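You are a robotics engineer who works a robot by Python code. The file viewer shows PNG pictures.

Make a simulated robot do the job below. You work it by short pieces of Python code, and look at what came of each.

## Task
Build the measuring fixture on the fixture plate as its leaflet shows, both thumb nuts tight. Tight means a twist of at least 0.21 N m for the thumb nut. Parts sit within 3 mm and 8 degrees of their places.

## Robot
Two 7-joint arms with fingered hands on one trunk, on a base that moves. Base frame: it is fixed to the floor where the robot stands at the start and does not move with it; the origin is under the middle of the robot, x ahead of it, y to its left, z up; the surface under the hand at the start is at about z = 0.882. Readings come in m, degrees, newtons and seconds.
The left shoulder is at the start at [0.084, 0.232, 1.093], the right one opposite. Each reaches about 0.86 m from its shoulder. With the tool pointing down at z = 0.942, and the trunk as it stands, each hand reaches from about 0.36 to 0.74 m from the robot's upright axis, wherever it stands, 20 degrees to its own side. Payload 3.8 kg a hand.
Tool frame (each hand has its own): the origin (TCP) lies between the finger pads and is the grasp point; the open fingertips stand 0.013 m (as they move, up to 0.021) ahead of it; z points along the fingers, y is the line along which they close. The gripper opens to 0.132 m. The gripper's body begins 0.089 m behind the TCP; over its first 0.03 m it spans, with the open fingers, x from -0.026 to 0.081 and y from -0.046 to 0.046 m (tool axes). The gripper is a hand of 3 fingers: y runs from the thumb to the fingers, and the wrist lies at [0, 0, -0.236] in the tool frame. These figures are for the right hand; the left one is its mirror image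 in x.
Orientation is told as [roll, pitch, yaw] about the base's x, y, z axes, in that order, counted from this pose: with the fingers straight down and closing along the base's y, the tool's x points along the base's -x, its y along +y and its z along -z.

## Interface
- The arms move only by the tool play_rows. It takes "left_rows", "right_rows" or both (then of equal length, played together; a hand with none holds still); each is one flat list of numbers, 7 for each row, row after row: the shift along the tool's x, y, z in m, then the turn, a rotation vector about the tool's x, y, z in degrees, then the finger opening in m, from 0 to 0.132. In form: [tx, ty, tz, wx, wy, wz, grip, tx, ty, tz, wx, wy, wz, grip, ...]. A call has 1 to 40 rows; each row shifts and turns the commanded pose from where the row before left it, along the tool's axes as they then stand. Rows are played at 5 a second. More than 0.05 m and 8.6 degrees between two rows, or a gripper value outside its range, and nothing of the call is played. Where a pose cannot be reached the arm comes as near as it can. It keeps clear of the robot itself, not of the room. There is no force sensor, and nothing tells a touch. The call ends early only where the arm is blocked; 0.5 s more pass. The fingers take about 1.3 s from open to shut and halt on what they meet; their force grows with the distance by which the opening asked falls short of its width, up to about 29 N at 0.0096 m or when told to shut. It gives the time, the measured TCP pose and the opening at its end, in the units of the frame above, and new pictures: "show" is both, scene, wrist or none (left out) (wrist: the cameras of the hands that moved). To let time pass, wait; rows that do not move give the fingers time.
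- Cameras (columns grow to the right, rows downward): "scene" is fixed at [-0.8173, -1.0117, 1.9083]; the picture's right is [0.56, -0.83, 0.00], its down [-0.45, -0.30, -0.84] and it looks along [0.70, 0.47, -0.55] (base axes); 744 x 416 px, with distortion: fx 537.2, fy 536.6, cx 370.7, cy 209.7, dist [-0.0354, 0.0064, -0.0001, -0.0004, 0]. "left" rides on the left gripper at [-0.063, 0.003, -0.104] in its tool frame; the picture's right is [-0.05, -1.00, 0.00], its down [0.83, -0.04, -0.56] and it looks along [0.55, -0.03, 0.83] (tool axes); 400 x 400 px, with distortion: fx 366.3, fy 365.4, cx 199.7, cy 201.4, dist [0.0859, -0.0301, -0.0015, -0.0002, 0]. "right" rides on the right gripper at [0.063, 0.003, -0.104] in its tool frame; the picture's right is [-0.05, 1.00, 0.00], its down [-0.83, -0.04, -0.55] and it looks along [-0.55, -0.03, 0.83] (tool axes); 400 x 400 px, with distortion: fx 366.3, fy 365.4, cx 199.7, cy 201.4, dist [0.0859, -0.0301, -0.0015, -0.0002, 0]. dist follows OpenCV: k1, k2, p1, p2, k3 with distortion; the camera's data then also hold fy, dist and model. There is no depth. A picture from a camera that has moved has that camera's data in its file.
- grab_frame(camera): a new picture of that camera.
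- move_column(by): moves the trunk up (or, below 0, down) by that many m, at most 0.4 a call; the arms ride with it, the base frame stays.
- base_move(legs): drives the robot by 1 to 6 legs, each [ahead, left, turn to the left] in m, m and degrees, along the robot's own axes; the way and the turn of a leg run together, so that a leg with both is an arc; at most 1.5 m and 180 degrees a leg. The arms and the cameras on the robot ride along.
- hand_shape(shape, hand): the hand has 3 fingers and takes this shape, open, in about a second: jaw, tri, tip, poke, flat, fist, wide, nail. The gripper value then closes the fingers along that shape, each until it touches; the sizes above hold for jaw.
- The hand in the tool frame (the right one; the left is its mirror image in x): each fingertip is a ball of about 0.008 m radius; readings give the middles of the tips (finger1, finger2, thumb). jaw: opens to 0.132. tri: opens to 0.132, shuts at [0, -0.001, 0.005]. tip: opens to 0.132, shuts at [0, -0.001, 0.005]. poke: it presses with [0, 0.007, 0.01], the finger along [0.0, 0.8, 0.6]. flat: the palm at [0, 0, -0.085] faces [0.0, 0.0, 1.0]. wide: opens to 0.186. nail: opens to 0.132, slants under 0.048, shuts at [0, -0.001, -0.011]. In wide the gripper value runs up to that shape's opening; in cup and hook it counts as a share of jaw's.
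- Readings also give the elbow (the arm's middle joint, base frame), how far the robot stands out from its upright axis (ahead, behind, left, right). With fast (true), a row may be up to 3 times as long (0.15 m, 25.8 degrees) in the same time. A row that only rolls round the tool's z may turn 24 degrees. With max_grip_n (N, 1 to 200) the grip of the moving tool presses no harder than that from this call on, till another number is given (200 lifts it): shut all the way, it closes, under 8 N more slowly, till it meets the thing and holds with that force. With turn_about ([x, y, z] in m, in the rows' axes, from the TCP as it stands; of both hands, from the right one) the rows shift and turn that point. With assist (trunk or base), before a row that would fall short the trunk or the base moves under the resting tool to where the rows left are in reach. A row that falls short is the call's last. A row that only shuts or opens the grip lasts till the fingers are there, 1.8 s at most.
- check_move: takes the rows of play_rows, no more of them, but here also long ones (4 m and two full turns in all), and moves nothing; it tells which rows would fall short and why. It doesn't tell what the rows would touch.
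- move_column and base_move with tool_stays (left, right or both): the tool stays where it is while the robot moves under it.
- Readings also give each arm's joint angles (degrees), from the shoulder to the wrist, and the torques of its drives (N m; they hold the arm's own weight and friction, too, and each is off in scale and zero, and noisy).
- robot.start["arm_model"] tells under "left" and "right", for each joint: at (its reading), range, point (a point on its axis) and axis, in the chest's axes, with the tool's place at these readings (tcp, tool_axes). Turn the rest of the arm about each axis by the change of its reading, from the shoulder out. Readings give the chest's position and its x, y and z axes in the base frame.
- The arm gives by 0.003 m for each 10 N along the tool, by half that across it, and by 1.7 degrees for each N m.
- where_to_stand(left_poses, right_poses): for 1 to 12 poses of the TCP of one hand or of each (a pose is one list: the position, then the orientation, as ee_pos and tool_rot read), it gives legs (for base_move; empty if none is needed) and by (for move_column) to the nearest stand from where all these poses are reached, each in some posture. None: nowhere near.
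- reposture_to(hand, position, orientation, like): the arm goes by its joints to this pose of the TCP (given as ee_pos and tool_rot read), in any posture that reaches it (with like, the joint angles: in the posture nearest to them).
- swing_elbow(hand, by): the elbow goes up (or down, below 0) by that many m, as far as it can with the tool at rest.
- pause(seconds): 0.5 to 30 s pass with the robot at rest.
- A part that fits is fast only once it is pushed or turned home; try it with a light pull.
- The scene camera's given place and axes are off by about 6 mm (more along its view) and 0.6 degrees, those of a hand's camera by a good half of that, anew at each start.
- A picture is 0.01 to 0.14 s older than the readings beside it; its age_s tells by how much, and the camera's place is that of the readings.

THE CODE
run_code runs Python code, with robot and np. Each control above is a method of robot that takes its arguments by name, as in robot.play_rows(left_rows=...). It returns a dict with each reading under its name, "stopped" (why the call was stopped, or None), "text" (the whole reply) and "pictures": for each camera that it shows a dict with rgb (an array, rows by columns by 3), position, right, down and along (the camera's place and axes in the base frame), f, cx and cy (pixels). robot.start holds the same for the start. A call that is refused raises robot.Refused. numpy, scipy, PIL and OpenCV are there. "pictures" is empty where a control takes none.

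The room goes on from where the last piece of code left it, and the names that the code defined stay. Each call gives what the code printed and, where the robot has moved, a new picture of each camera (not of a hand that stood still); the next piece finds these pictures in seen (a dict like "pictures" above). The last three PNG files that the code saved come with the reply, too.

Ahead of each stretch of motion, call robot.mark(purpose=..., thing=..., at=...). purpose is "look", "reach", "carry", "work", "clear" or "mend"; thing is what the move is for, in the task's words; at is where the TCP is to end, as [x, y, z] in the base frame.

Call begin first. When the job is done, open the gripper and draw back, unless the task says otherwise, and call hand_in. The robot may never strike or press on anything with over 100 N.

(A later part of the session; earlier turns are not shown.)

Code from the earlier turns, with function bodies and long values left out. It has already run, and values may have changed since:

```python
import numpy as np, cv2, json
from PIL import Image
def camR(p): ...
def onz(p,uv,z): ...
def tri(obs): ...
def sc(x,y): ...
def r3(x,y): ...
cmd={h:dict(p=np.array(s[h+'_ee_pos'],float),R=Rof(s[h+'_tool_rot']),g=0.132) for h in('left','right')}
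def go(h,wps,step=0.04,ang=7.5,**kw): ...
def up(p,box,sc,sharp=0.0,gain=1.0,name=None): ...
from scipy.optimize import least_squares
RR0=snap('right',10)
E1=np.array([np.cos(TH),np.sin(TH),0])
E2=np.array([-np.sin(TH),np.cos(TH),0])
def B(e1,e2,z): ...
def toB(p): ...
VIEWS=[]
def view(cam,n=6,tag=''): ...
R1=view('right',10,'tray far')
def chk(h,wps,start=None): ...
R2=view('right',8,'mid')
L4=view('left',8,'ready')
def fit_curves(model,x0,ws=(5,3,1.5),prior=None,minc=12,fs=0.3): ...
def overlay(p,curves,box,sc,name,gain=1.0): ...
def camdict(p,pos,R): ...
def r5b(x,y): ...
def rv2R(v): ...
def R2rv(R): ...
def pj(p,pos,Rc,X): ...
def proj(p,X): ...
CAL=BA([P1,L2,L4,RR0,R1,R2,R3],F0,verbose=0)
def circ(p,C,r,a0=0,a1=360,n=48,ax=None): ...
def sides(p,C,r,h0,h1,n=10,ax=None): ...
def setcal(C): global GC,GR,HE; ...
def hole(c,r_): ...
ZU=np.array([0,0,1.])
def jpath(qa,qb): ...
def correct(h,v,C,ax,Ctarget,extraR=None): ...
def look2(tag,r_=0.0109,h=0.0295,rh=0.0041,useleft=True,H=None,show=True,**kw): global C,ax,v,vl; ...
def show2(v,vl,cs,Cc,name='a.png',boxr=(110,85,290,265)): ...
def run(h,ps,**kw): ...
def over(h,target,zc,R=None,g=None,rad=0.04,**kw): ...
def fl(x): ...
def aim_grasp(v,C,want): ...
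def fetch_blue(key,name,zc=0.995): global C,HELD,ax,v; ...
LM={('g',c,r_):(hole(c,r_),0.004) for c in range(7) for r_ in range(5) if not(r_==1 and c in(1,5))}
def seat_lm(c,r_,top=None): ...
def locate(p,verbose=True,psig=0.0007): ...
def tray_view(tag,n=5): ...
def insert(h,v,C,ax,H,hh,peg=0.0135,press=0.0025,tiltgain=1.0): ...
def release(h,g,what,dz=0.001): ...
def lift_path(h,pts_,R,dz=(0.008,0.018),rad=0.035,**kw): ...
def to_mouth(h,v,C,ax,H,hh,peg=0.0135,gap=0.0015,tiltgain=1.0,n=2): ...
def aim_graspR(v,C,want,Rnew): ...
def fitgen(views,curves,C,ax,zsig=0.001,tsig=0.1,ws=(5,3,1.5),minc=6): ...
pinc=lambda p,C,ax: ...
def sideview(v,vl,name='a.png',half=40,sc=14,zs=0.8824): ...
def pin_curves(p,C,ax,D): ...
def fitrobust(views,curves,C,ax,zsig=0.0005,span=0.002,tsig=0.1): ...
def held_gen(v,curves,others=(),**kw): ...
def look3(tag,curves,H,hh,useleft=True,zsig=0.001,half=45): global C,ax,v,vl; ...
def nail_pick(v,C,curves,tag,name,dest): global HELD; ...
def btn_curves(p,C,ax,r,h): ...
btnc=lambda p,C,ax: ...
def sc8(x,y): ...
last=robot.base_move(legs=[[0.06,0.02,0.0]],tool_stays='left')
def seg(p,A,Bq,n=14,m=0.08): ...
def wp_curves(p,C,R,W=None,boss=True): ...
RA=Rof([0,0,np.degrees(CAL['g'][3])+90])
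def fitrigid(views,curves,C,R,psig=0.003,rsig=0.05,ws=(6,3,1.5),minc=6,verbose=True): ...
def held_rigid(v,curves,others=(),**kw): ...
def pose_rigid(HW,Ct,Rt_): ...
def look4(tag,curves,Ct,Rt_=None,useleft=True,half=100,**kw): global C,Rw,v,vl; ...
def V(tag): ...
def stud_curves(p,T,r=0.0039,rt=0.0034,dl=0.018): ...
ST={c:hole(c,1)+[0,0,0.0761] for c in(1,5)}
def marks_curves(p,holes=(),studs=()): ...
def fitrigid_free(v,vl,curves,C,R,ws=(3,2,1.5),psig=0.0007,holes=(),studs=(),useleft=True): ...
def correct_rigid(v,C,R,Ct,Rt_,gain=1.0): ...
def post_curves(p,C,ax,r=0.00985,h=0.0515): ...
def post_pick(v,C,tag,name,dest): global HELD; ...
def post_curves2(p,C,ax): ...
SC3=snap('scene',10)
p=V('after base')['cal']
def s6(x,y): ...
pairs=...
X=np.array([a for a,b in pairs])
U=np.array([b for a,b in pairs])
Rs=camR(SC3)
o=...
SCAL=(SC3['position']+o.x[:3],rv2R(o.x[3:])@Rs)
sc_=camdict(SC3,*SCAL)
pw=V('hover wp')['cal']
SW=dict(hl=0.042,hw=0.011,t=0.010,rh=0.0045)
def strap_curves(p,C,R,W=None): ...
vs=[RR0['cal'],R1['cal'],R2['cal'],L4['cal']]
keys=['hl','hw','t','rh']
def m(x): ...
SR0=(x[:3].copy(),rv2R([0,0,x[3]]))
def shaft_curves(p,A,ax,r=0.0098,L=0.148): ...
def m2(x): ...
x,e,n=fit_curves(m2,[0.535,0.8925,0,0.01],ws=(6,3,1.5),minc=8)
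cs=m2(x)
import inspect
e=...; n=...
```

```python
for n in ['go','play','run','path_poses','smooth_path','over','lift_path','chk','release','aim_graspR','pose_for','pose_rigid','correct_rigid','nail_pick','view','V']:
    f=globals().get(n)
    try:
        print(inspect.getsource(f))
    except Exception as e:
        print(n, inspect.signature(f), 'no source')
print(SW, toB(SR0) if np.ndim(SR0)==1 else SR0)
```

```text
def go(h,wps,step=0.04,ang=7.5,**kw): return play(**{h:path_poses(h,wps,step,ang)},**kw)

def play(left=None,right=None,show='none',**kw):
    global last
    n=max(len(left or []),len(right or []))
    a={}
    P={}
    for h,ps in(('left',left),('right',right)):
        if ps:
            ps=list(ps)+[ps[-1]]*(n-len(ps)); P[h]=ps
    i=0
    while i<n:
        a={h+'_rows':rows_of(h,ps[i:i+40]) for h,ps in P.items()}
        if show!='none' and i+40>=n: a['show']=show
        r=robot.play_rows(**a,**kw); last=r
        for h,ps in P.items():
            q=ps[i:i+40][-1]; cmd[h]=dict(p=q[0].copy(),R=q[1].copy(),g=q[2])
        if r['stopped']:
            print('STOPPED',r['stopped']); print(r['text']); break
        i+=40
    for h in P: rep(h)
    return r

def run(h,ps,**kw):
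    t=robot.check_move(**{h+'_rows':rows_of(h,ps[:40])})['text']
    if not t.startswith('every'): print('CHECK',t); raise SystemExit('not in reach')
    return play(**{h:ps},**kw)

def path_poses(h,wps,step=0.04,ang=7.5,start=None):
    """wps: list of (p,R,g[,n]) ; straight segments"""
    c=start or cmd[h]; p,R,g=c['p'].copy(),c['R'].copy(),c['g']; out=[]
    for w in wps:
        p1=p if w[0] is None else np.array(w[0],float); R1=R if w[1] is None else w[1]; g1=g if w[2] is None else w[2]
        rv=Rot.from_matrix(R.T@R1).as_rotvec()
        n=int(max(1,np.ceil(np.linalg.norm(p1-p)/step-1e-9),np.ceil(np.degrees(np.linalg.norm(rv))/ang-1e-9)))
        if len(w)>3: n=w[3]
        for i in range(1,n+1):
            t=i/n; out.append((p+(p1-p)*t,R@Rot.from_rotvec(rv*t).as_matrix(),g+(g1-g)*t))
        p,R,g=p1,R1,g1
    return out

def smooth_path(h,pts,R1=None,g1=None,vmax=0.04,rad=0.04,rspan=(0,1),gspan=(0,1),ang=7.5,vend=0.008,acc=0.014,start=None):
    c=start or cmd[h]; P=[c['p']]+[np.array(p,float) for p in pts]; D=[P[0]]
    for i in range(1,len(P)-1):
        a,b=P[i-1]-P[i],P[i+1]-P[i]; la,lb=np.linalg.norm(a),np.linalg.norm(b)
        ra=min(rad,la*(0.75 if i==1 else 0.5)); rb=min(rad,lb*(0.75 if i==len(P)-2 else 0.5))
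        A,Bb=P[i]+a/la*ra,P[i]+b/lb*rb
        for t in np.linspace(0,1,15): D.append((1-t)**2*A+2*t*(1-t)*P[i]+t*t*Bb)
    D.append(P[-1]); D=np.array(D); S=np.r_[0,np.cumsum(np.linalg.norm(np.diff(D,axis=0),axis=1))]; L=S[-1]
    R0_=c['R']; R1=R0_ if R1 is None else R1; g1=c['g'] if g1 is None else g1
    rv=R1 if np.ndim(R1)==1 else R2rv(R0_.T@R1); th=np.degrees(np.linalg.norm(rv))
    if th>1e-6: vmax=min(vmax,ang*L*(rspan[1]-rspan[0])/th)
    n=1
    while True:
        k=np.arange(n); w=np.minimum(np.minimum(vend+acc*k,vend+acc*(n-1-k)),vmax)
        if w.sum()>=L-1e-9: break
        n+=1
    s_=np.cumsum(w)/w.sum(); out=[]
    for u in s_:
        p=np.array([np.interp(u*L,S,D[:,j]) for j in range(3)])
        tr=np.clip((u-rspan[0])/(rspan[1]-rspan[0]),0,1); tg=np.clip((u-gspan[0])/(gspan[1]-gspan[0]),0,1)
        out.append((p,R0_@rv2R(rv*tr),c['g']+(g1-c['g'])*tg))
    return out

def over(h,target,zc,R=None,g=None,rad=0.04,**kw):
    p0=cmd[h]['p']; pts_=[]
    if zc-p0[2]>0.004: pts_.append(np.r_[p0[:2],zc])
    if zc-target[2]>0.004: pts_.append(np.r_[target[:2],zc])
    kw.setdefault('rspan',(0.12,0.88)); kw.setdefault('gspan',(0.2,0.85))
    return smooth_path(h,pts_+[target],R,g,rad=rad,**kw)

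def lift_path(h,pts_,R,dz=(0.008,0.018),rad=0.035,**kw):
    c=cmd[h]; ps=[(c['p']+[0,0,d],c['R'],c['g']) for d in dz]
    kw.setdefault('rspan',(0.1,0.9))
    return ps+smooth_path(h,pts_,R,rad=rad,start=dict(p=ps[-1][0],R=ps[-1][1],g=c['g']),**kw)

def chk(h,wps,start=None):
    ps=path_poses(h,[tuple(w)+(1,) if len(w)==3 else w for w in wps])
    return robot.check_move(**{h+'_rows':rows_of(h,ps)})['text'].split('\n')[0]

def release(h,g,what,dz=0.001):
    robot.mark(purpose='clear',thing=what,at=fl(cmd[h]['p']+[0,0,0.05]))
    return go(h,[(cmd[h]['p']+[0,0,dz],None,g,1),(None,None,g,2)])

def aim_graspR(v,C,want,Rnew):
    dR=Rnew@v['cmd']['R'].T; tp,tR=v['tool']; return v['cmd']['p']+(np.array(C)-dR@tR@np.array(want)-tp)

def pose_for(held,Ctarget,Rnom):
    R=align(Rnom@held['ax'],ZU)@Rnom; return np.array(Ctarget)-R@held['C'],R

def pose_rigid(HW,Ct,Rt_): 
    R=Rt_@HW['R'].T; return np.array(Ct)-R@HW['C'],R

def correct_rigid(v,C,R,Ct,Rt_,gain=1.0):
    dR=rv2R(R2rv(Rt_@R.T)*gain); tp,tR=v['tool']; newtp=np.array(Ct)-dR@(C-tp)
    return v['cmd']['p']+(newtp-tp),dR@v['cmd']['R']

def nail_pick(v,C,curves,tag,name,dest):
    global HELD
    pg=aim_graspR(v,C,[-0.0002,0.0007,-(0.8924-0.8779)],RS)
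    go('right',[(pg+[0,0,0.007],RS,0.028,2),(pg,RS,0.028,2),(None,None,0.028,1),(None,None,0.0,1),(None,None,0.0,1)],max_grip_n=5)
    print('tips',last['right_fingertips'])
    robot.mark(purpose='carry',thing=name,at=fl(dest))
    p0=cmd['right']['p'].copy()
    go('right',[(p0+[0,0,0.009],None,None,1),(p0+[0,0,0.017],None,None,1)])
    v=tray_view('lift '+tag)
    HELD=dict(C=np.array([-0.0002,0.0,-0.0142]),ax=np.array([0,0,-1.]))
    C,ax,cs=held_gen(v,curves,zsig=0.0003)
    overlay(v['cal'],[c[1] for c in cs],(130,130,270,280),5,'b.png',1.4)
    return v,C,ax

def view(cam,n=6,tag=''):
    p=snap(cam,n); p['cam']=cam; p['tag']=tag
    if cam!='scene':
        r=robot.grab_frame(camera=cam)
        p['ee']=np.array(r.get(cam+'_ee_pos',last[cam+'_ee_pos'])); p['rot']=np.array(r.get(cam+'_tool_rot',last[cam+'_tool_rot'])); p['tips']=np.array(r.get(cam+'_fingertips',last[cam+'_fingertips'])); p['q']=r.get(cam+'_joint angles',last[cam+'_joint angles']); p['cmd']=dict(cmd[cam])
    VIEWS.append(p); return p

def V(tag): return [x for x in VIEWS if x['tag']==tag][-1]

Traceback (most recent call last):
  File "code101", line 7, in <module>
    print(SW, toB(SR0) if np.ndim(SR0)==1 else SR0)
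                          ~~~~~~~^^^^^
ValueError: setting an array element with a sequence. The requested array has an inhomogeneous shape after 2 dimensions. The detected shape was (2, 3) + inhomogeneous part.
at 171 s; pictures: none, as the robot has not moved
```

```python
print(SW, toB(SR0[0]), np.round(np.degrees(toB(R2rv(SR0[1]@GR.T))),2))
print([ (x['tag'],x['cam']) for x in VIEWS])
SC4=view('scene',8,'sc4')
up(SC4,(300,100,744,416),2.5,0.5,1.0,'a.png')
ims=[]
for t in ['lift r2','pre r1']:
    x=V(t); ims.append(up(x,(0,0,400,400),2,0.3,1.2))
Image.fromarray(np.concatenate(ims,1)).save('b.png')
print(last['text'])
```

```text
{'hl': np.float64(0.041936930873843786), 'hw': np.float64(0.011246085411797417), 't': np.float64(0.009160580514020826), 'rh': np.float64(0.0042093794059818515)} [ 0.6368 -0.211   0.87  ] [ 0.    0.   -0.31]
[('tray far', 'right'), ('leaf2', 'left'), ('mid', 'right'), ('leaf close', 'left'), ('hover b1', 'right'), ('ready', 'left'), ('pre b1', 'right'), ('grip b1', 'right'), ('L grip b1', 'left'), ('lift b1', 'right'), ('L lift b1', 'left'), ('after reposture', 'right'), ('crossed', 'right'), ('hover 20', 'right'), ('L hover 20', 'left'), ('mouth 20', 'right'), ('L mouth 20', 'left'), ('seat 20', 'right'), ('L seat 20', 'left'), ('press 20', 'right'), ('L press 20', 'left'), ('pull 20', 'right'), ('L pull 20', 'left'), ('press2 20', 'right'), ('L press2 20', 'left'), ('pull2 20', 'right'), ('L pull2 20', 'left'), ('rel 20', 'right'), ('L rel 20', 'left'), ('pre b2', 'right'), ('grip b2', 'right'), ('lift b2', 'right'), ('hover 22', 'right'), ('L hover 22', 'left'), ('seat 22', 'right'), ('L seat 22', 'left'), ('pre b3', 'right'), ('hover 40', 'right'), ('L hover 40', 'left'), ('seat 40', 'right'), ('L seat 40', 'left'), ('pre b4', 'right'),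 ('hover 42', 'right'), ('L hover 42', 'left'), ('mouth 42', 'right'), ('L mouth 42', 'left'), ('seat 42', 'right'), ('L seat 42', 'left'), ('pre g1', 'right'), ('grip g1', 'right'), ('L grip g1', 'left'), ('L grip g1', 'left'), ('lift g1', 'right'), ('L lift g1', 'left'), ('nail g1', 'right'), ('L nail g1', 'left'), ('down g1', 'right'), ('L down g1', 'left'), ('nailgrip g1', 'right'), ('L nailgrip g1', 'left'), ('lift g1b', 'right'), ('L lift g1b', 'left'), ('hover g1', 'right'), ('L hover g1', 'left'), ('seat g1', 'right'), ('L seat g1', 'left'), ('pre g2', 'right'), ('L pre g2', 'left'), ('lift g2', 'right'), ('hover g2', 'right'), ('L hover g2', 'left'), ('seat g2', 'right'), ('L seat g2', 'left'), ('rel g2', 'right'), ('L rel g2', 'left'), ('pre k1', 'right'), ('L pre k1', 'left'), ('lift k1', 'right'), ('hover k1', 'right'), ('L hover k1', 'left'), ('seat k1', 'right'), ('L seat k1', 'left'), ('rel k1', 'right'), ('L rel k1', 'left'), ('pre k2', 'right'), ('lift k2', 'right'), ('hover k2', 'right'), ('L hover k2', 'left'), ('seat k2', 'right'), ('L seat k2', 'left'), ('rel k2', 'right'), ('L rel k2', 'left'), ('after base', 'right'), ('L after base', 'left'), ('pre wp', 'right'), ('grip wp', 'right'), ('lift wp', 'right'), ('hover wp', 'right'), ('L hover wp', 'left'), ('mid wp', 'right'), ('L mid wp', 'left'), ('seat wp', 'right'), ('L seat wp', 'left'), ('pre r1', 'right'), ('lift r1', 'right'), ('hover r1', 'right'), ('L hover r1', 'left'), ('seat r1', 'right'), ('L seat r1', 'left'), ('pre r2', 'right'), ('lift r2', 'right'), ('hover r2', 'right'), ('L hover r2', 'left'), ('seat r2', 'right'), ('L seat r2', 'left')]
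time_s: 170.8
left_ee_pos: [0.4432, 0.1051, 0.9908]
left_tool_rot: [0.0, 20.1, 74.4]
left_opening: 0.1317
left_shape: jaw
left_fingertips: [[-0.0129, 0.0734, 0.0046], [0.0121, 0.0742, 0.0043], [-0.0001, -0.0748, 0.0034]]
left_joint angles: [86.0, 92.4, -28.9, 127.3, -58.6, 88.0, 63.9]
left_joint torques: [6.59, 8.22, 4.95, -1.43, -0.04, -0.07, -0.13]
left_elbow: [0.3808, 0.4536, 1.1213]
right_ee_pos: [0.4178, -0.226, 0.9297]
right_tool_rot: [1.4, 2.0, 74.3]
right_opening: 0.0297
right_shape: jaw
right_fingertips: [[0.0119, 0.0231, 0.0048], [-0.0123, 0.024, 0.0058], [-0.0003, -0.0241, 0.0043]]
right_joint angles: [118.3, 62.2, -70.4, 113.9, -75.7, 95.7, 79.3]
right_joint torques: [13.19, 3.06, 6.22, -1.26, 0.06, 0.11, -0.02]
right_elbow: [0.2658, -0.4727, 1.1436]
right joints allow a turn about the tool's z of: [90.0, -250.0]
trunk travel left (down, up): [-0.373, 0.109]
robot x, y, heading: [0.0272, 0.0055, -15.7]
stands out: [0.506, 0.28, 0.593, 0.456]
chest position: [0.0659, -0.005, 1.0693]
chest axes: [[0.8563, -0.2392, -0.4578], [0.269, 0.9631, 0.0], [0.4409, -0.1232, 0.8891]]
at 171 s; pictures: a.png, b.png
```

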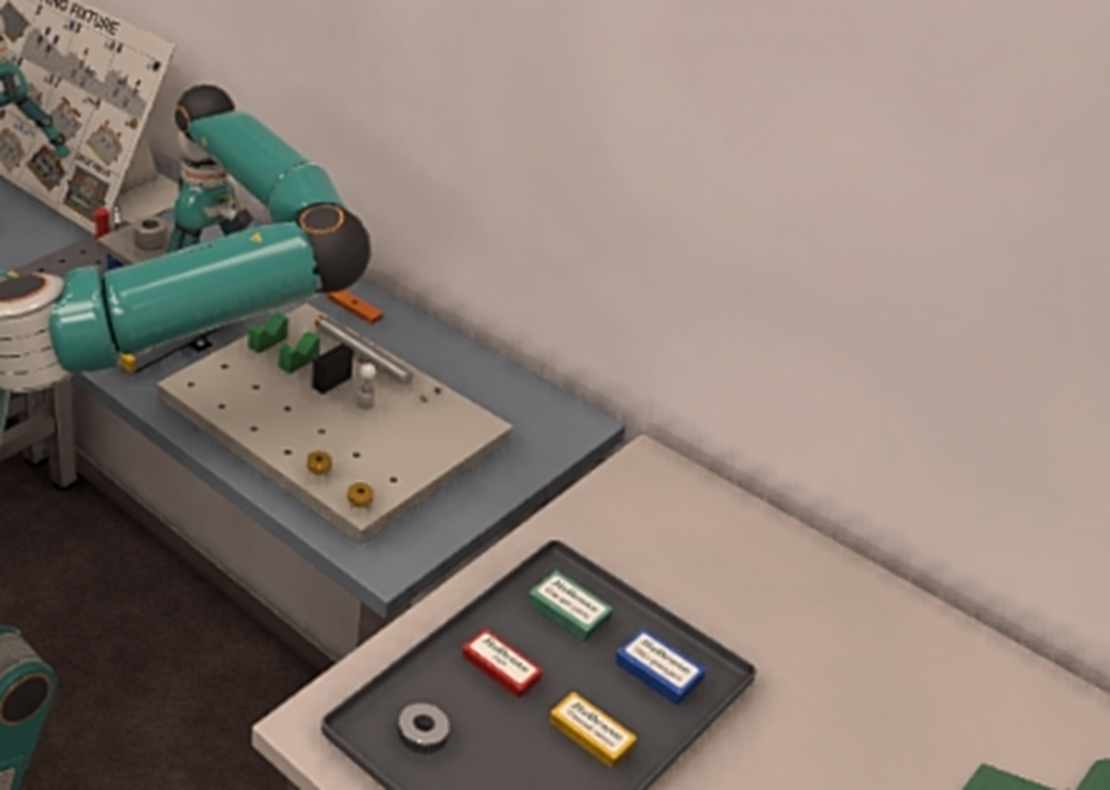

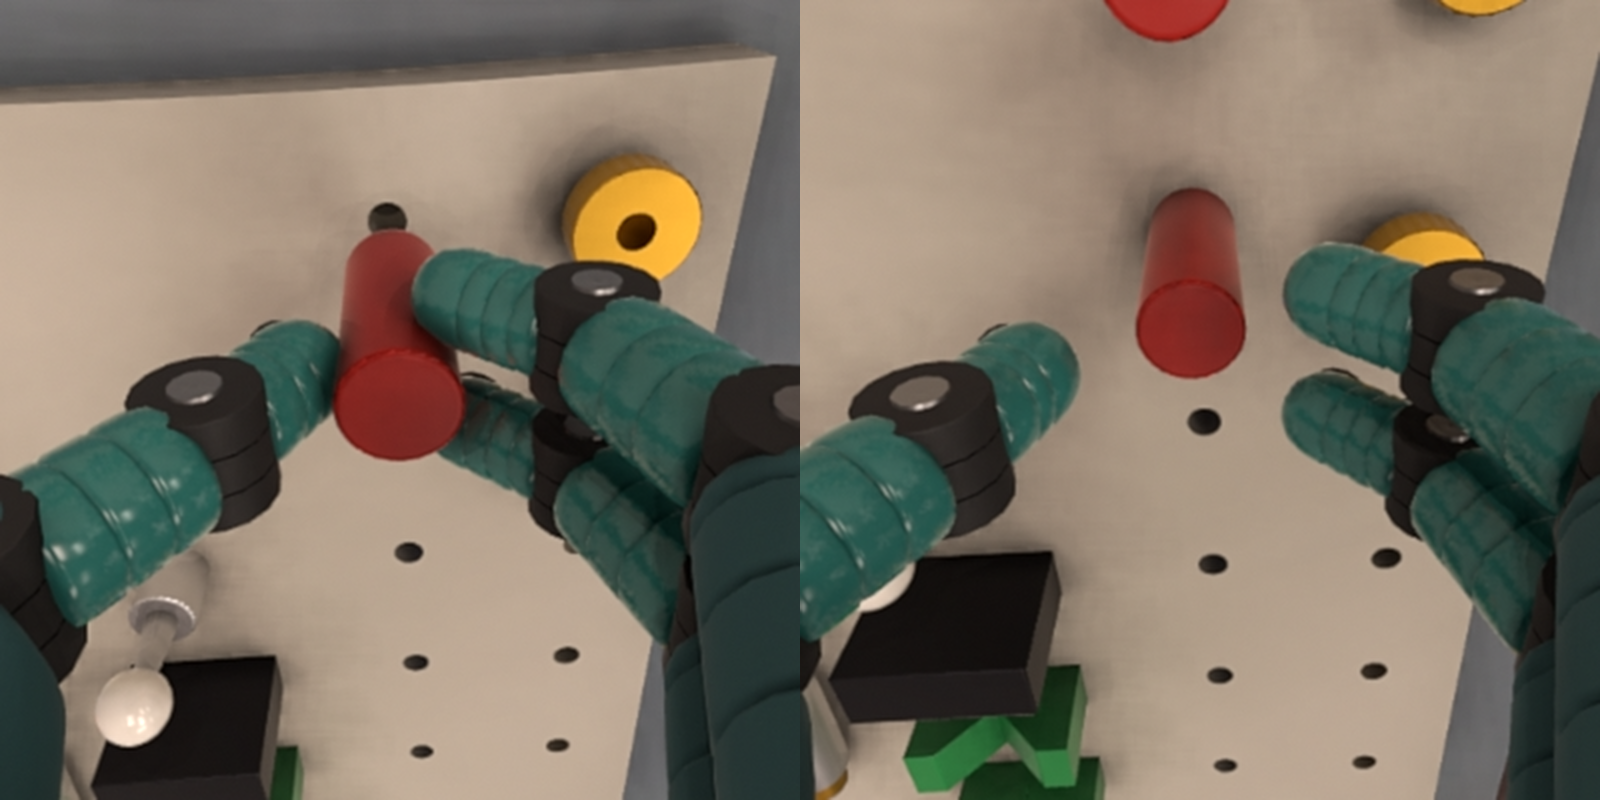

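```python
def sidegrid(tag,sc=5,half=90,rng_y=(-0.08,0.08),rng_z=(-0.08,0.02),xs=0.0):
    v=V(tag); vl=V('L '+tag)
    if 'cal' not in vl: locate(vl)
    if 'tool' not in v: locate(v)
    tp,tR=v['tool']; u=np.clip(proj(vl['cal'],tp+tR@np.array([0,0,-0.03])).astype(int),half,400-half)
    box=(u[0]-half,u[1]-half,u[0]+half,u[1]+half)
    a=up(vl['cal'],box,sc,0.3,1.3).copy()
    for y in np.arange(-0.08,0.081,0.01):
        for z in np.arange(-0.08,0.021,0.01):
            q=proj(vl['cal'],tp+tR@np.array([xs if y>0 else 0,y,z])); c=((q-box[:2])+.5)*sc-.5
            cv2.circle(a,(int(c[0]),int(c[1])),3 if (abs(y)<1e-6 or abs(z)<1e-6 or abs(abs(y)-0.05)<1e-6) else 2,(255,255,0) if (abs(y)<1e-6 or abs(z)<1e-6) else (255,0,0),-1)
    print(tag,v['tips'].tolist(),toB(tp))
    return a[::-1,::-1]
A=[sidegrid(t,xs=-0.012) for t in ['down g1','rel k2']]
Image.fromarray(np.concatenate(A,1)).save('a.png')
A=[sidegrid(t,xs=-0.012) for t in ['seat r2','rel 20']]
Image.fromarray(np.concatenate(A,1)).save('b.png')
```

```text
down g1 [[0.0122, 0.0226, -0.011], [-0.0121, 0.0221, -0.0104], [0.0004, -0.0233, -0.0122]] [ 0.3458 -0.2101  0.8792]
rel k2 [[0.0121, 0.0219, -0.0109], [-0.0124, 0.0217, -0.0116], [-0.0003, -0.0245, -0.0121]] [ 0.4946 -0.0311  0.9131]
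seat r2 [[0.0123, 0.0124, 0.0041], [-0.0116, 0.0138, 0.0048], [-0.0004, -0.0137, 0.0043]] [ 0.4622 -0.1041  0.9312]
rel 20 [[0.0117, 0.0268, 0.0049], [-0.0114, 0.0259, 0.0044], [-0.0005, -0.0273, 0.0046]] [0.4985 0.0377 0.9116]
at 171 s; pictures: a.png, b.png
```

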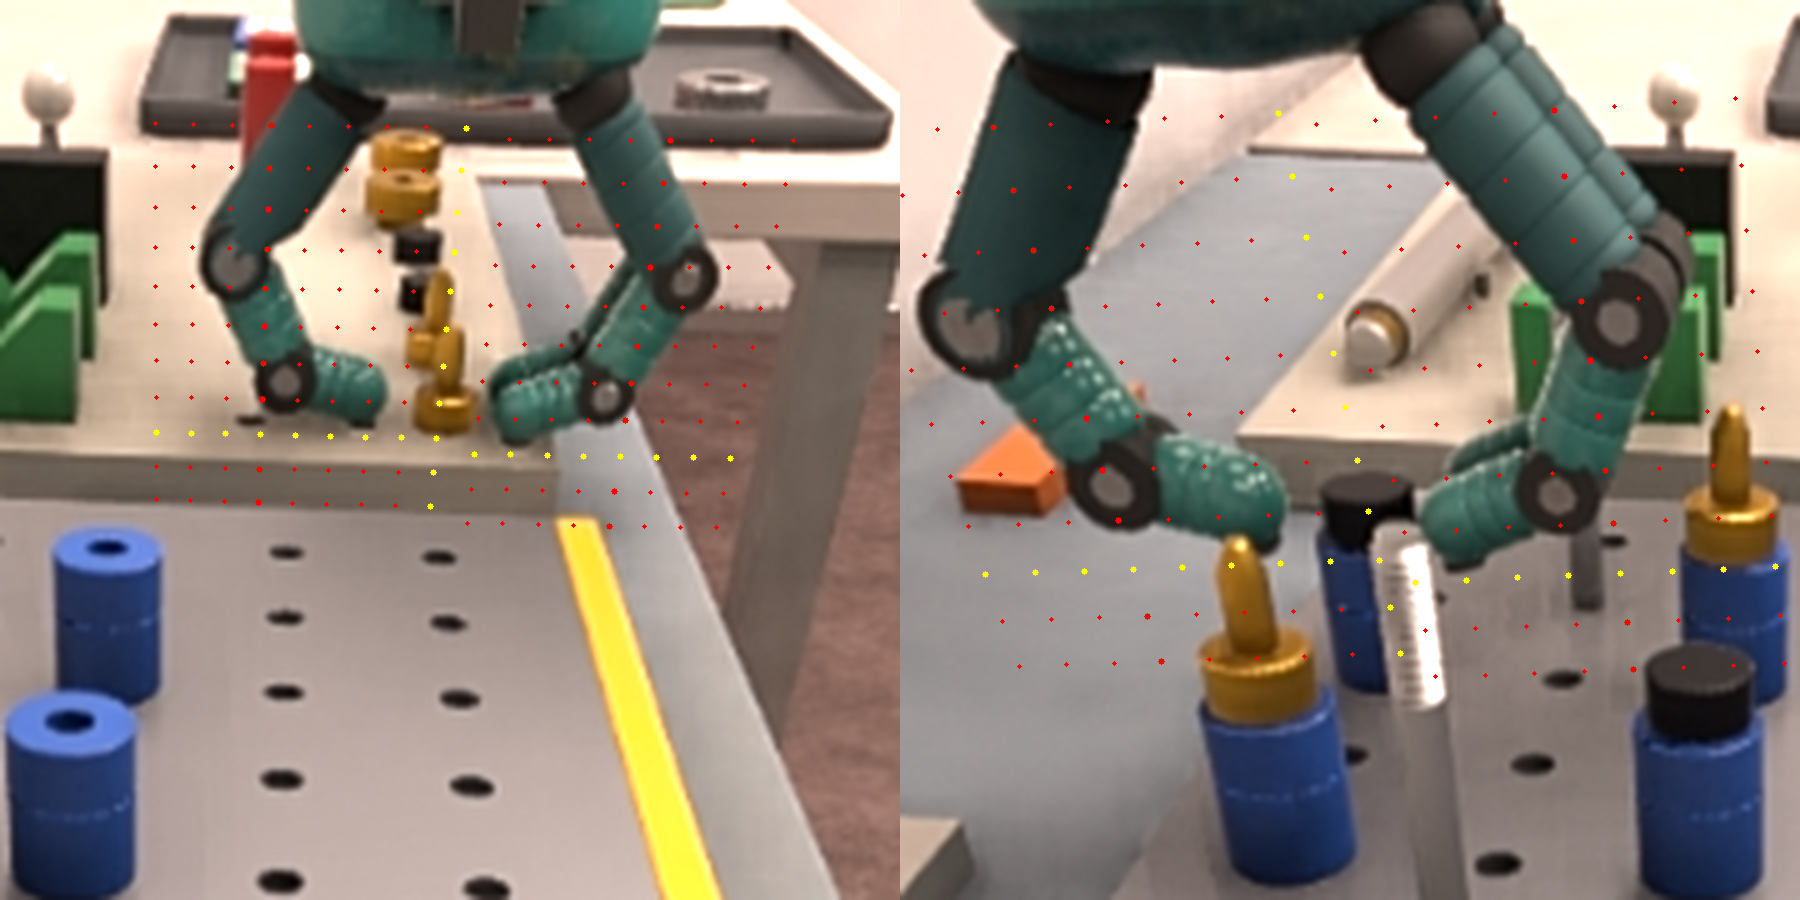

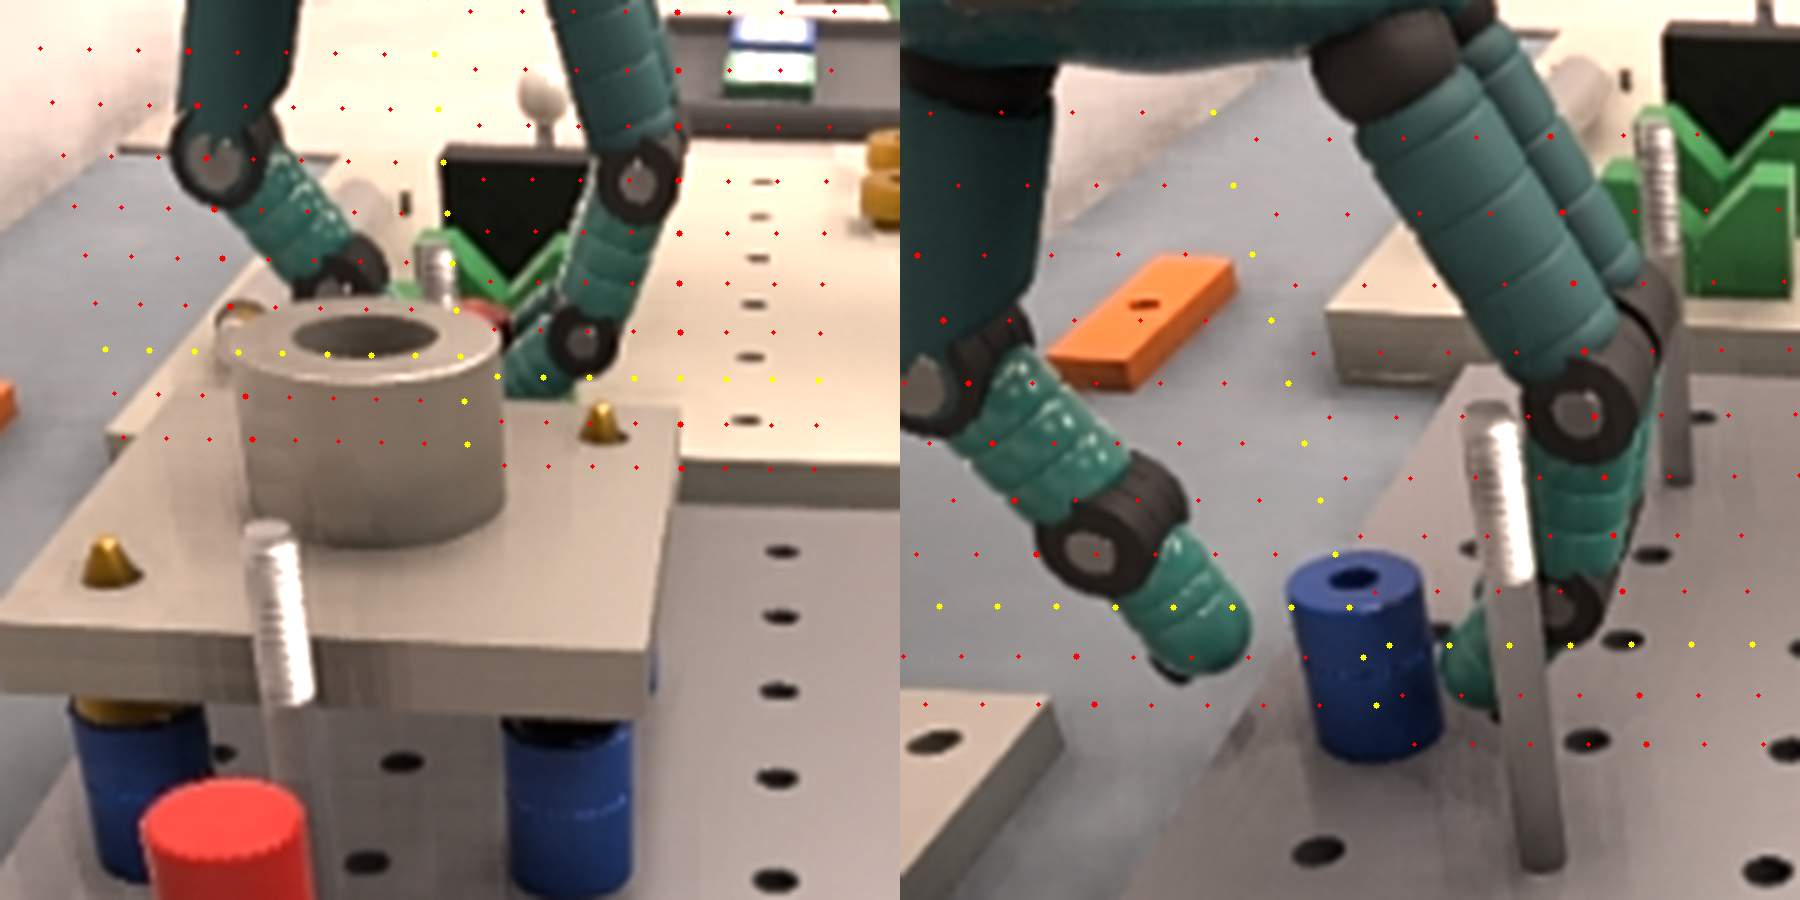

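```python
SC0=SR0[0].copy()
tg=B(0.6365,-0.2105,0.893)
print(chk('right',[(B(0.462,-0.104,0.97),RA,0.033),(B(0.6365,-0.2105,0.97),RA,0.033),(B(0.6365,-0.2105,0.872),RA,0.033)]))
robot.mark(purpose='reach',thing='strap',at=fl(B(0.6368,-0.211,0.873)))
ps=over('right',tg,0.972,RA,0.033,rad=0.035)
run('right',ps)
v=tray_view('pre s1')
tp,tR=v['tool']
C,Rw,cs=fitrigid([v],strap_curves,SC0,SR0[1],psig=[0.004,0.004,0.0004],rsig=[0.003,0.003,0.05])
overlay(v['cal'],[c[1] for c in cs],(0,0,400,400),2.5,'a.png',1.2)
```

```text
every row is in reach
right t 173.4 pos [0.5546, -0.3755, 0.8939] rot [0.3, 0.2, 74.4] err mm [-1.4 -0.9  0.9] deg [-0.1  0.3  0.1] open 0.031 
   q [110.9, 59.9, -71.9, 74.9, -85.4, 93.7, 40.2] tq [15.7, 5.52, 6.0, -0.12, -0.03, -0.05, 0.05]
pre s1 marks 0 rms None tool [ 0.6353 -0.2123  0.8938] true-read [0. 0. 0.] true-cmd [-1.2  -1.78  0.75] [-0.16  0.29  0.1 ] sd [0.7 0.7 0.7]
   tips [[0.0115, 0.024, 0.0049], [-0.0123, 0.024, 0.0058], [0.0002, -0.0248, 0.0042]]
Traceback (most recent call last):
  File "code105", line 9, in <module>
    C,Rw,cs=fitrigid([v],strap_curves,SC0,SR0[1],psig=[0.004,0.004,0.0004],rsig=[0.003,0.003,0.05])
            ~~~~~~~~^^^^^^^^^^^^^^^^^^^^^^^^^^^^^^^^^^^^^^^^^^^^^^^^^^^^^^^^^^^^^^^^^^^^^^^^^^^^^^^
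  File "code83", line 13, in fitrigid
    x,e,n=fit_curves(m,np.zeros(6),ws=ws,prior=lambda x:np.r_[x[:3]/psig,x[3:]/rsig]*0.3,minc=minc)
          ~~~~~~~~~~^^^^^^^^^^^^^^^^^^^^^^^^^^^^^^^^^^^^^^^^^^^^^^^^^^^^^^^^^^^^^^^^^^^^^^^^^^^^^^^
  File "code19", line 27, in fit_curves
    o=least_squares(res,x,loss='cauchy',f_scale=fs*max(1,w/2),x_scale=1e-3,diff_step=None); x=o.x
  File "code19", line 24, in res
    r=[(((uv-d[0])*d[1]).sum(1))[d[2]] for (p,uv),d in zip(model(x),data)]
          ~~^~~~~
ValueError: operands could not be broadcast together with shapes (20,2) (8,2)
at 173 s; pictures: scene, right
```

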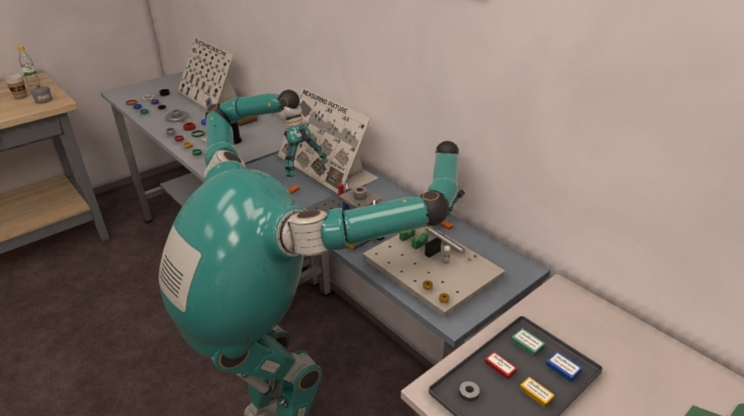

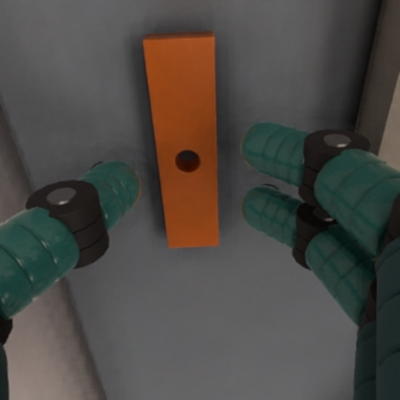

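```python
def strap_model(C0,R0_,W=None):
    def f(p,C,R):
        Wd=W or SW; P=lambda a,b,c=0:C+R@np.array([a,b,c]); loc=R0_.T@(p.get('pos0',p['position'])-C0); out=[]
        key=p['tag']
        if key not in f.loc: f.loc[key]=loc
        loc=f.loc[key]
        hw,hl,t=Wd['hw'],Wd['hl'],Wd['t']
        for sg in(1,-1):
            out.append(seg(p,P(sg*hw,-hl),P(sg*hw,hl),28,0.04)); out.append(seg(p,P(-hw,sg*hl),P(hw,sg*hl),8,0.15))
            if sg*loc[0]>hw+0.02: out.append(seg(p,P(sg*hw,-hl,-t),P(sg*hw,hl,-t),20,0.06))
            if sg*loc[1]>hl+0.03: out.append(seg(p,P(-hw,sg*hl,-t),P(hw,sg*hl,-t),8,0.15))
        out.append(circ(p,C,Wd['rh'],0,360,20,R[:,2]))
        return [(p,u) for u in out]
    f.loc={}
    return f
C,Rw,cs=fitrigid([v],strap_model(SC0,SR0[1]),SC0,SR0[1],psig=[0.004,0.004,0.0004],rsig=[0.003,0.003,0.05])
# free the sizes, too
def m(x):
    W=dict(hw=x[3],hl=x[4],t=0.01,rh=x[5]); return strap_model(SC0,SR0[1],W)(v['cal'],C+[x[0],x[1],0],rv2R(ZU*x[2])@Rw)
x,e,n=fit_curves(m,np.array([0,0,0,SW['hw'],SW['hl'],SW['rh']]),ws=(3,1.5),minc=6)
print(np.round(x*1000,2),e,n)
overlay(v['cal'],[c[1] for c in m(x)],(110,10,270,270),4,'a.png',1.3)
tp,tR=v['tool']; print('in tool',np.round(tR.T@(C-tp)*1000,1))
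up(v,(0,0,400,400),2.5,0.3,1.5,'b.png');
```

```text
ref [ 0.6374 -0.2105  0.8683] rot about e1,e2,z [ 1.58  0.43 -0.26] fit 0.13 89
[ 0.12  0.44  0.12 11.23 42.38  4.67] 0.13596524052722114 92
in tool [-1.8 -2.3 25.5]
at 173 s; pictures: a.png, b.png
```

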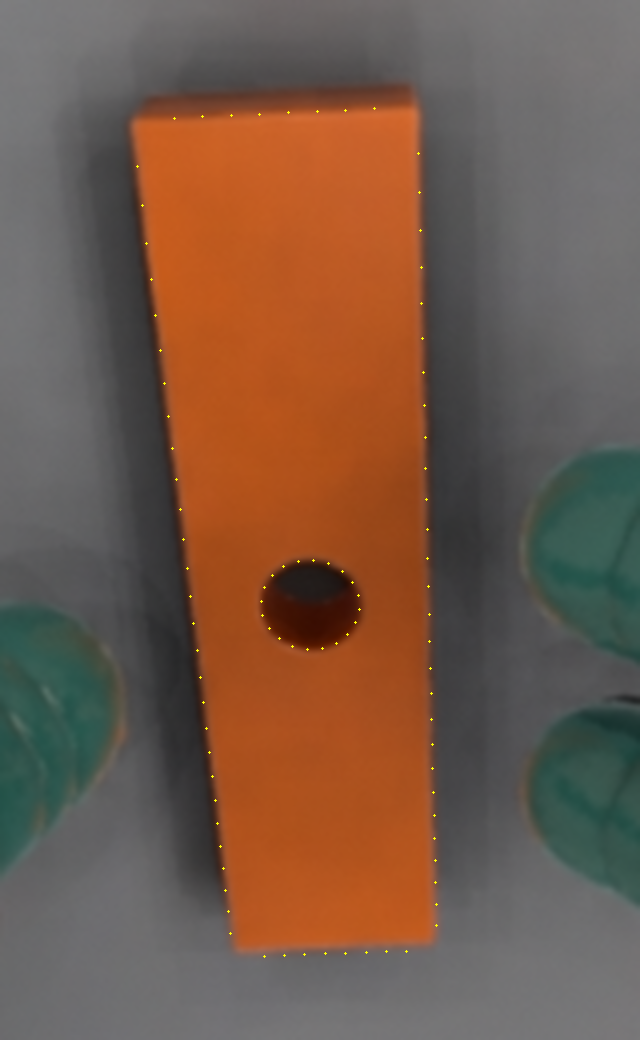

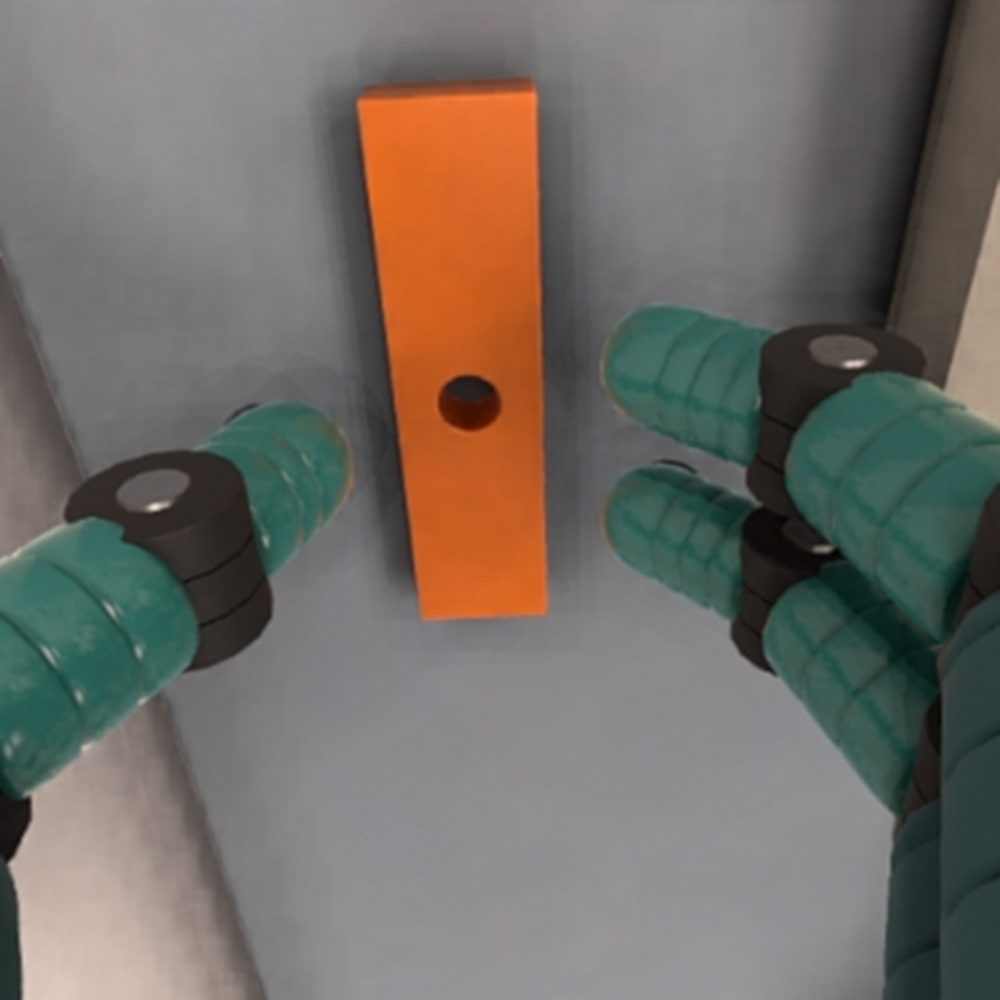

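```python
pc=v['cal']
def m(x):
    R=rv2R(ZU*x[2])@GR; c=np.r_[C[:2]+x[:2],0.870]; hw,hl,rh,t=x[3:7]
    P=lambda a,b,d=0:c+R@np.array([a,b,d]); out=[]
    for sg in(1,-1):
        out.append(seg(pc,P(sg*hw,-hl),P(sg*hw,hl),28,0.04)); out.append(seg(pc,P(-hw,sg*hl),P(hw,sg*hl),12,0.15))
    out.append(seg(pc,P(-hw,-hl,-t),P(hw,-hl,-t),12,0.15))
    out.append(circ(pc,c+R@np.array([0,x[7],0]),rh,0,360,30)); out.append(circ(pc,c+R@np.array([0,x[7],-t]),rh,-45,45,12))
    return [(pc,u) for u in out]
c0=onz(pc,[187.5,160.7],0.870); print(toB(c0))
x,e,n=fit_curves(m,np.r_[(c0-C)[:2],0,0.011,0.0415,0.0046,0.009,0],ws=(3,2,1.5),minc=4)
print(np.round(x*1000,2),e,n,toB(np.r_[C[:2]+x[:2],0.870]))
overlay(pc,[c[1] for c in m(x)],(110,10,270,270),4,'a.png',1.3);
print(GR, E1,E2)
```

```text
[ 0.6372 -0.211   0.87  ]
[-0.24 -0.43 -6.23 11.05 41.96  4.66  9.84  0.11] 0.09385100193449603 134 [ 0.6373 -0.211   0.87  ]
[[ 0.9628  0.2701  0.    ]
 [-0.2701  0.9628  0.    ]
 [ 0.      0.      1.    ]] [ 0.9628 -0.2701  0.    ] [0.2701 0.9628 0.    ]
at 173 s; pictures: a.png
```

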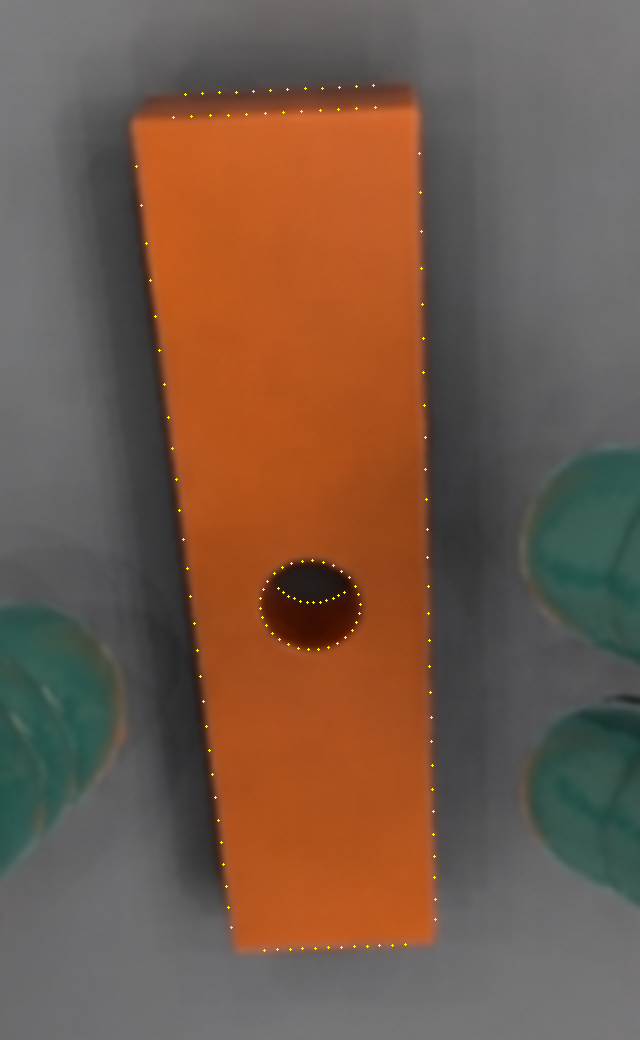

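```python
SW=dict(hw=0.011,hl=0.042,t=0.010,rh=0.00465)
Cs=np.r_[C[:2]+x[:2],0.870]
RW=rv2R(E2*np.radians(1.0))@rv2R(ZU*np.radians(-0.4))@RA
pg=aim_graspR(v,Cs,[0.0,-0.0004,0.0020],RW); print(toB(pg))
go('right',[(pg+[0,0,0.012],RW,0.033,1),(pg+[0,0,0.004],RW,0.033,1),(pg,RW,0.033,1),(None,None,0.033,1),(None,None,0.0,1),(None,None,0.0,1)],max_grip_n=7)
print('tips',last['right_fingertips'])
v=tray_view('grip s1')
C,Rw,cs=fitrigid([v],strap_model(Cs,GR),Cs,GR,psig=[0.004,0.004,0.001],rsig=[0.05,0.05,0.05])
tp,tR=v['tool']; print('in tool',np.round(tR.T@(C-tp)*1000,1))
overlay(v['cal'],[c[1] for c in cs],(0,0,400,400),2.5,'a.png',1.3);
```

```text
[ 0.6382 -0.2092  0.8713]
right t 175.2 pos [0.5575, -0.3743, 0.8731] rot [0.7, 0.1, 73.9] err mm [-0.4 -0.5  1.8] deg [-0.2 -0.3 -0. ] open 0.0156 
   q [109.4, 58.7, -72.3, 73.9, -86.1, 92.3, 40.3] tq [13.31, 3.8, 4.2, -0.27, 0.15, 0.08, -0.01]
tips [[0.0117, 0.0165, 0.0058], [-0.012, 0.017, 0.0053], [-0.0003, -0.0189, 0.0048]]
grip s1 marks 0 rms None tool [ 0.6376 -0.2093  0.8746] true-read [0. 0. 0.] true-cmd [-0.51 -0.09  3.38] [-0.09 -0.31 -0.03] sd [0.7 0.7 0.7]
   tips [[0.0117, 0.0165, 0.0058], [-0.012, 0.017, 0.0053], [-0.0003, -0.0189, 0.0048]]
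ref [ 0.6395 -0.2099  0.8695] rot about e1,e2,z [-0.38 -0.03 -0.06] fit 0.09 90
in tool [ 0.5 -2.   5.1]
at 175 s; pictures: scene, right, a.png
```

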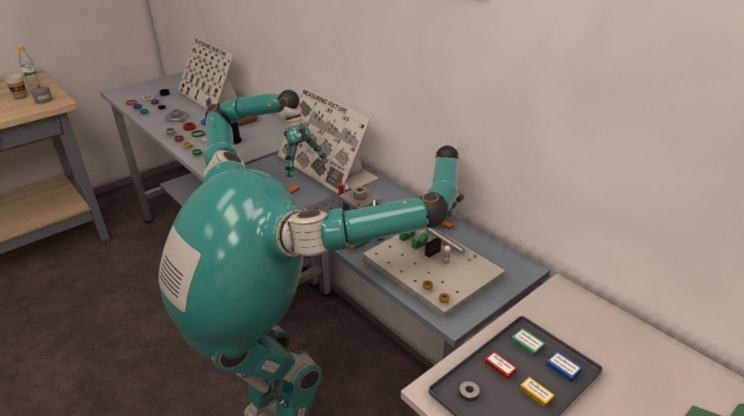

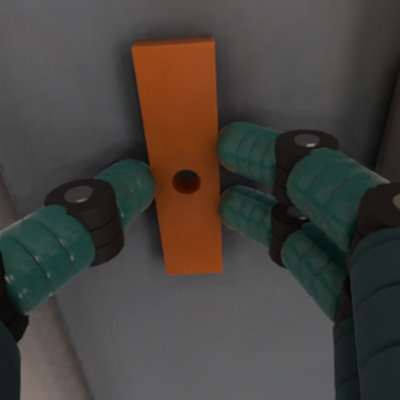

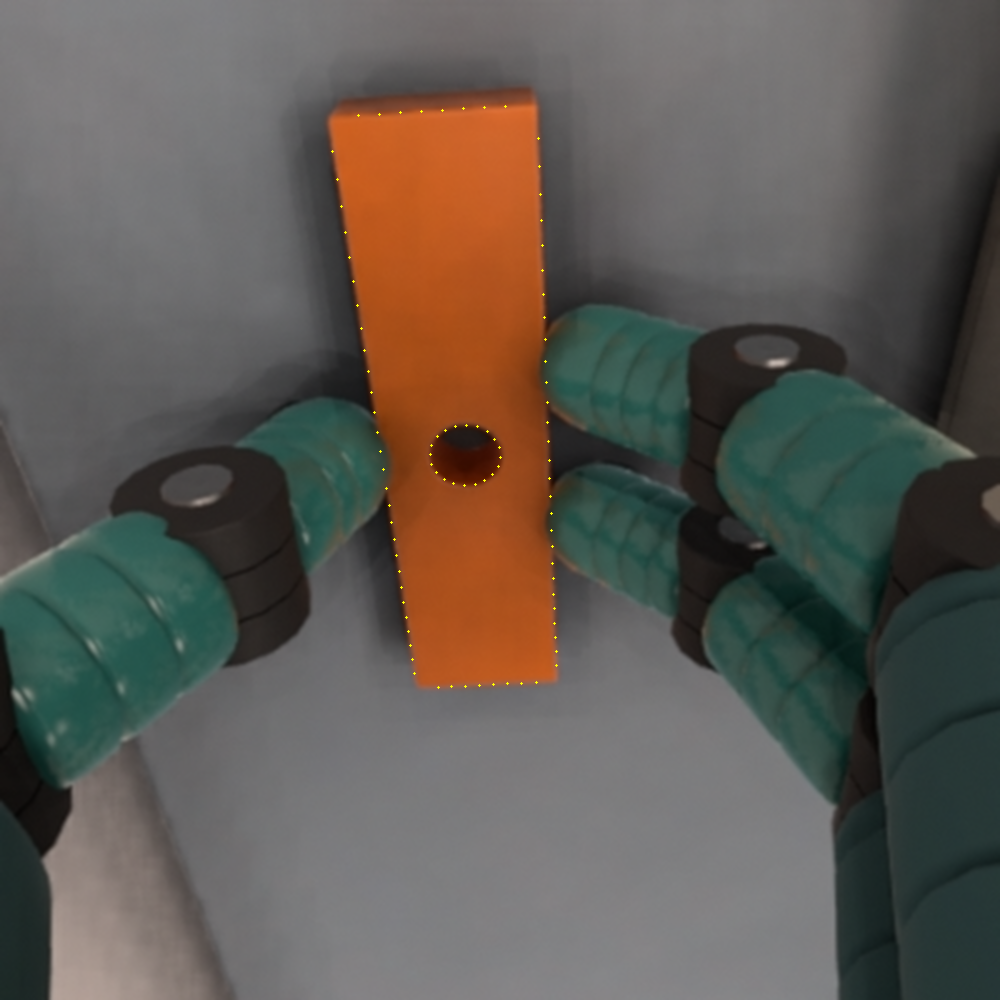

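```python
HW=dict(C=tR.T@(C-tp),R=tR.T@Rw)
robot.mark(purpose='carry',thing='strap',at=fl(np.r_[ST[5][:2],0.955]))
p0=cmd['right']['p'].copy()
go('right',[(p0+[0,0,0.007],None,None,1),(p0+[0,0,0.014],None,None,1)])
v=tray_view('lift s1')
tp,tR=v['tool']
C,Rw,cs=held_rigid(v,strap_model(tp+tR@HW['C'],tR@HW['R']),psig=0.002,rsig=0.1)
overlay(v['cal'],[c[1] for c in cs],(0,0,400,400),2.5,'a.png',1.3);
```

```text
right t 176.1 pos [0.5561, -0.3745, 0.8873] rot [0.9, 0.0, 73.9] err mm [-1.8 -0.7  2. ] deg [-0.  -0.1 -0. ] open 0.0188 
   q [110.3, 59.0, -72.0, 73.8, -85.5, 93.6, 40.3] tq [17.14, 4.94, 6.32, -0.78, 0.11, 0.09, -0.06]
lift s1 marks 0 rms None tool [ 0.6371 -0.2106  0.8866] true-read [0. 0. 0.] true-cmd [-1.08 -1.33  1.35] [-0.04 -0.04 -0.03] sd [0.7 0.7 0.7]
   tips [[0.012, 0.0159, 0.0041], [-0.0125, 0.0151, 0.0049], [-0.0003, -0.0189, 0.0039]]
ref [ 0.639  -0.211   0.8821] rot about e1,e2,z [-1.39  1.06  0.14] fit 0.09 85
in tool [ 0.4 -2.   4.4]
at 176 s; pictures: scene, right, a.png
```

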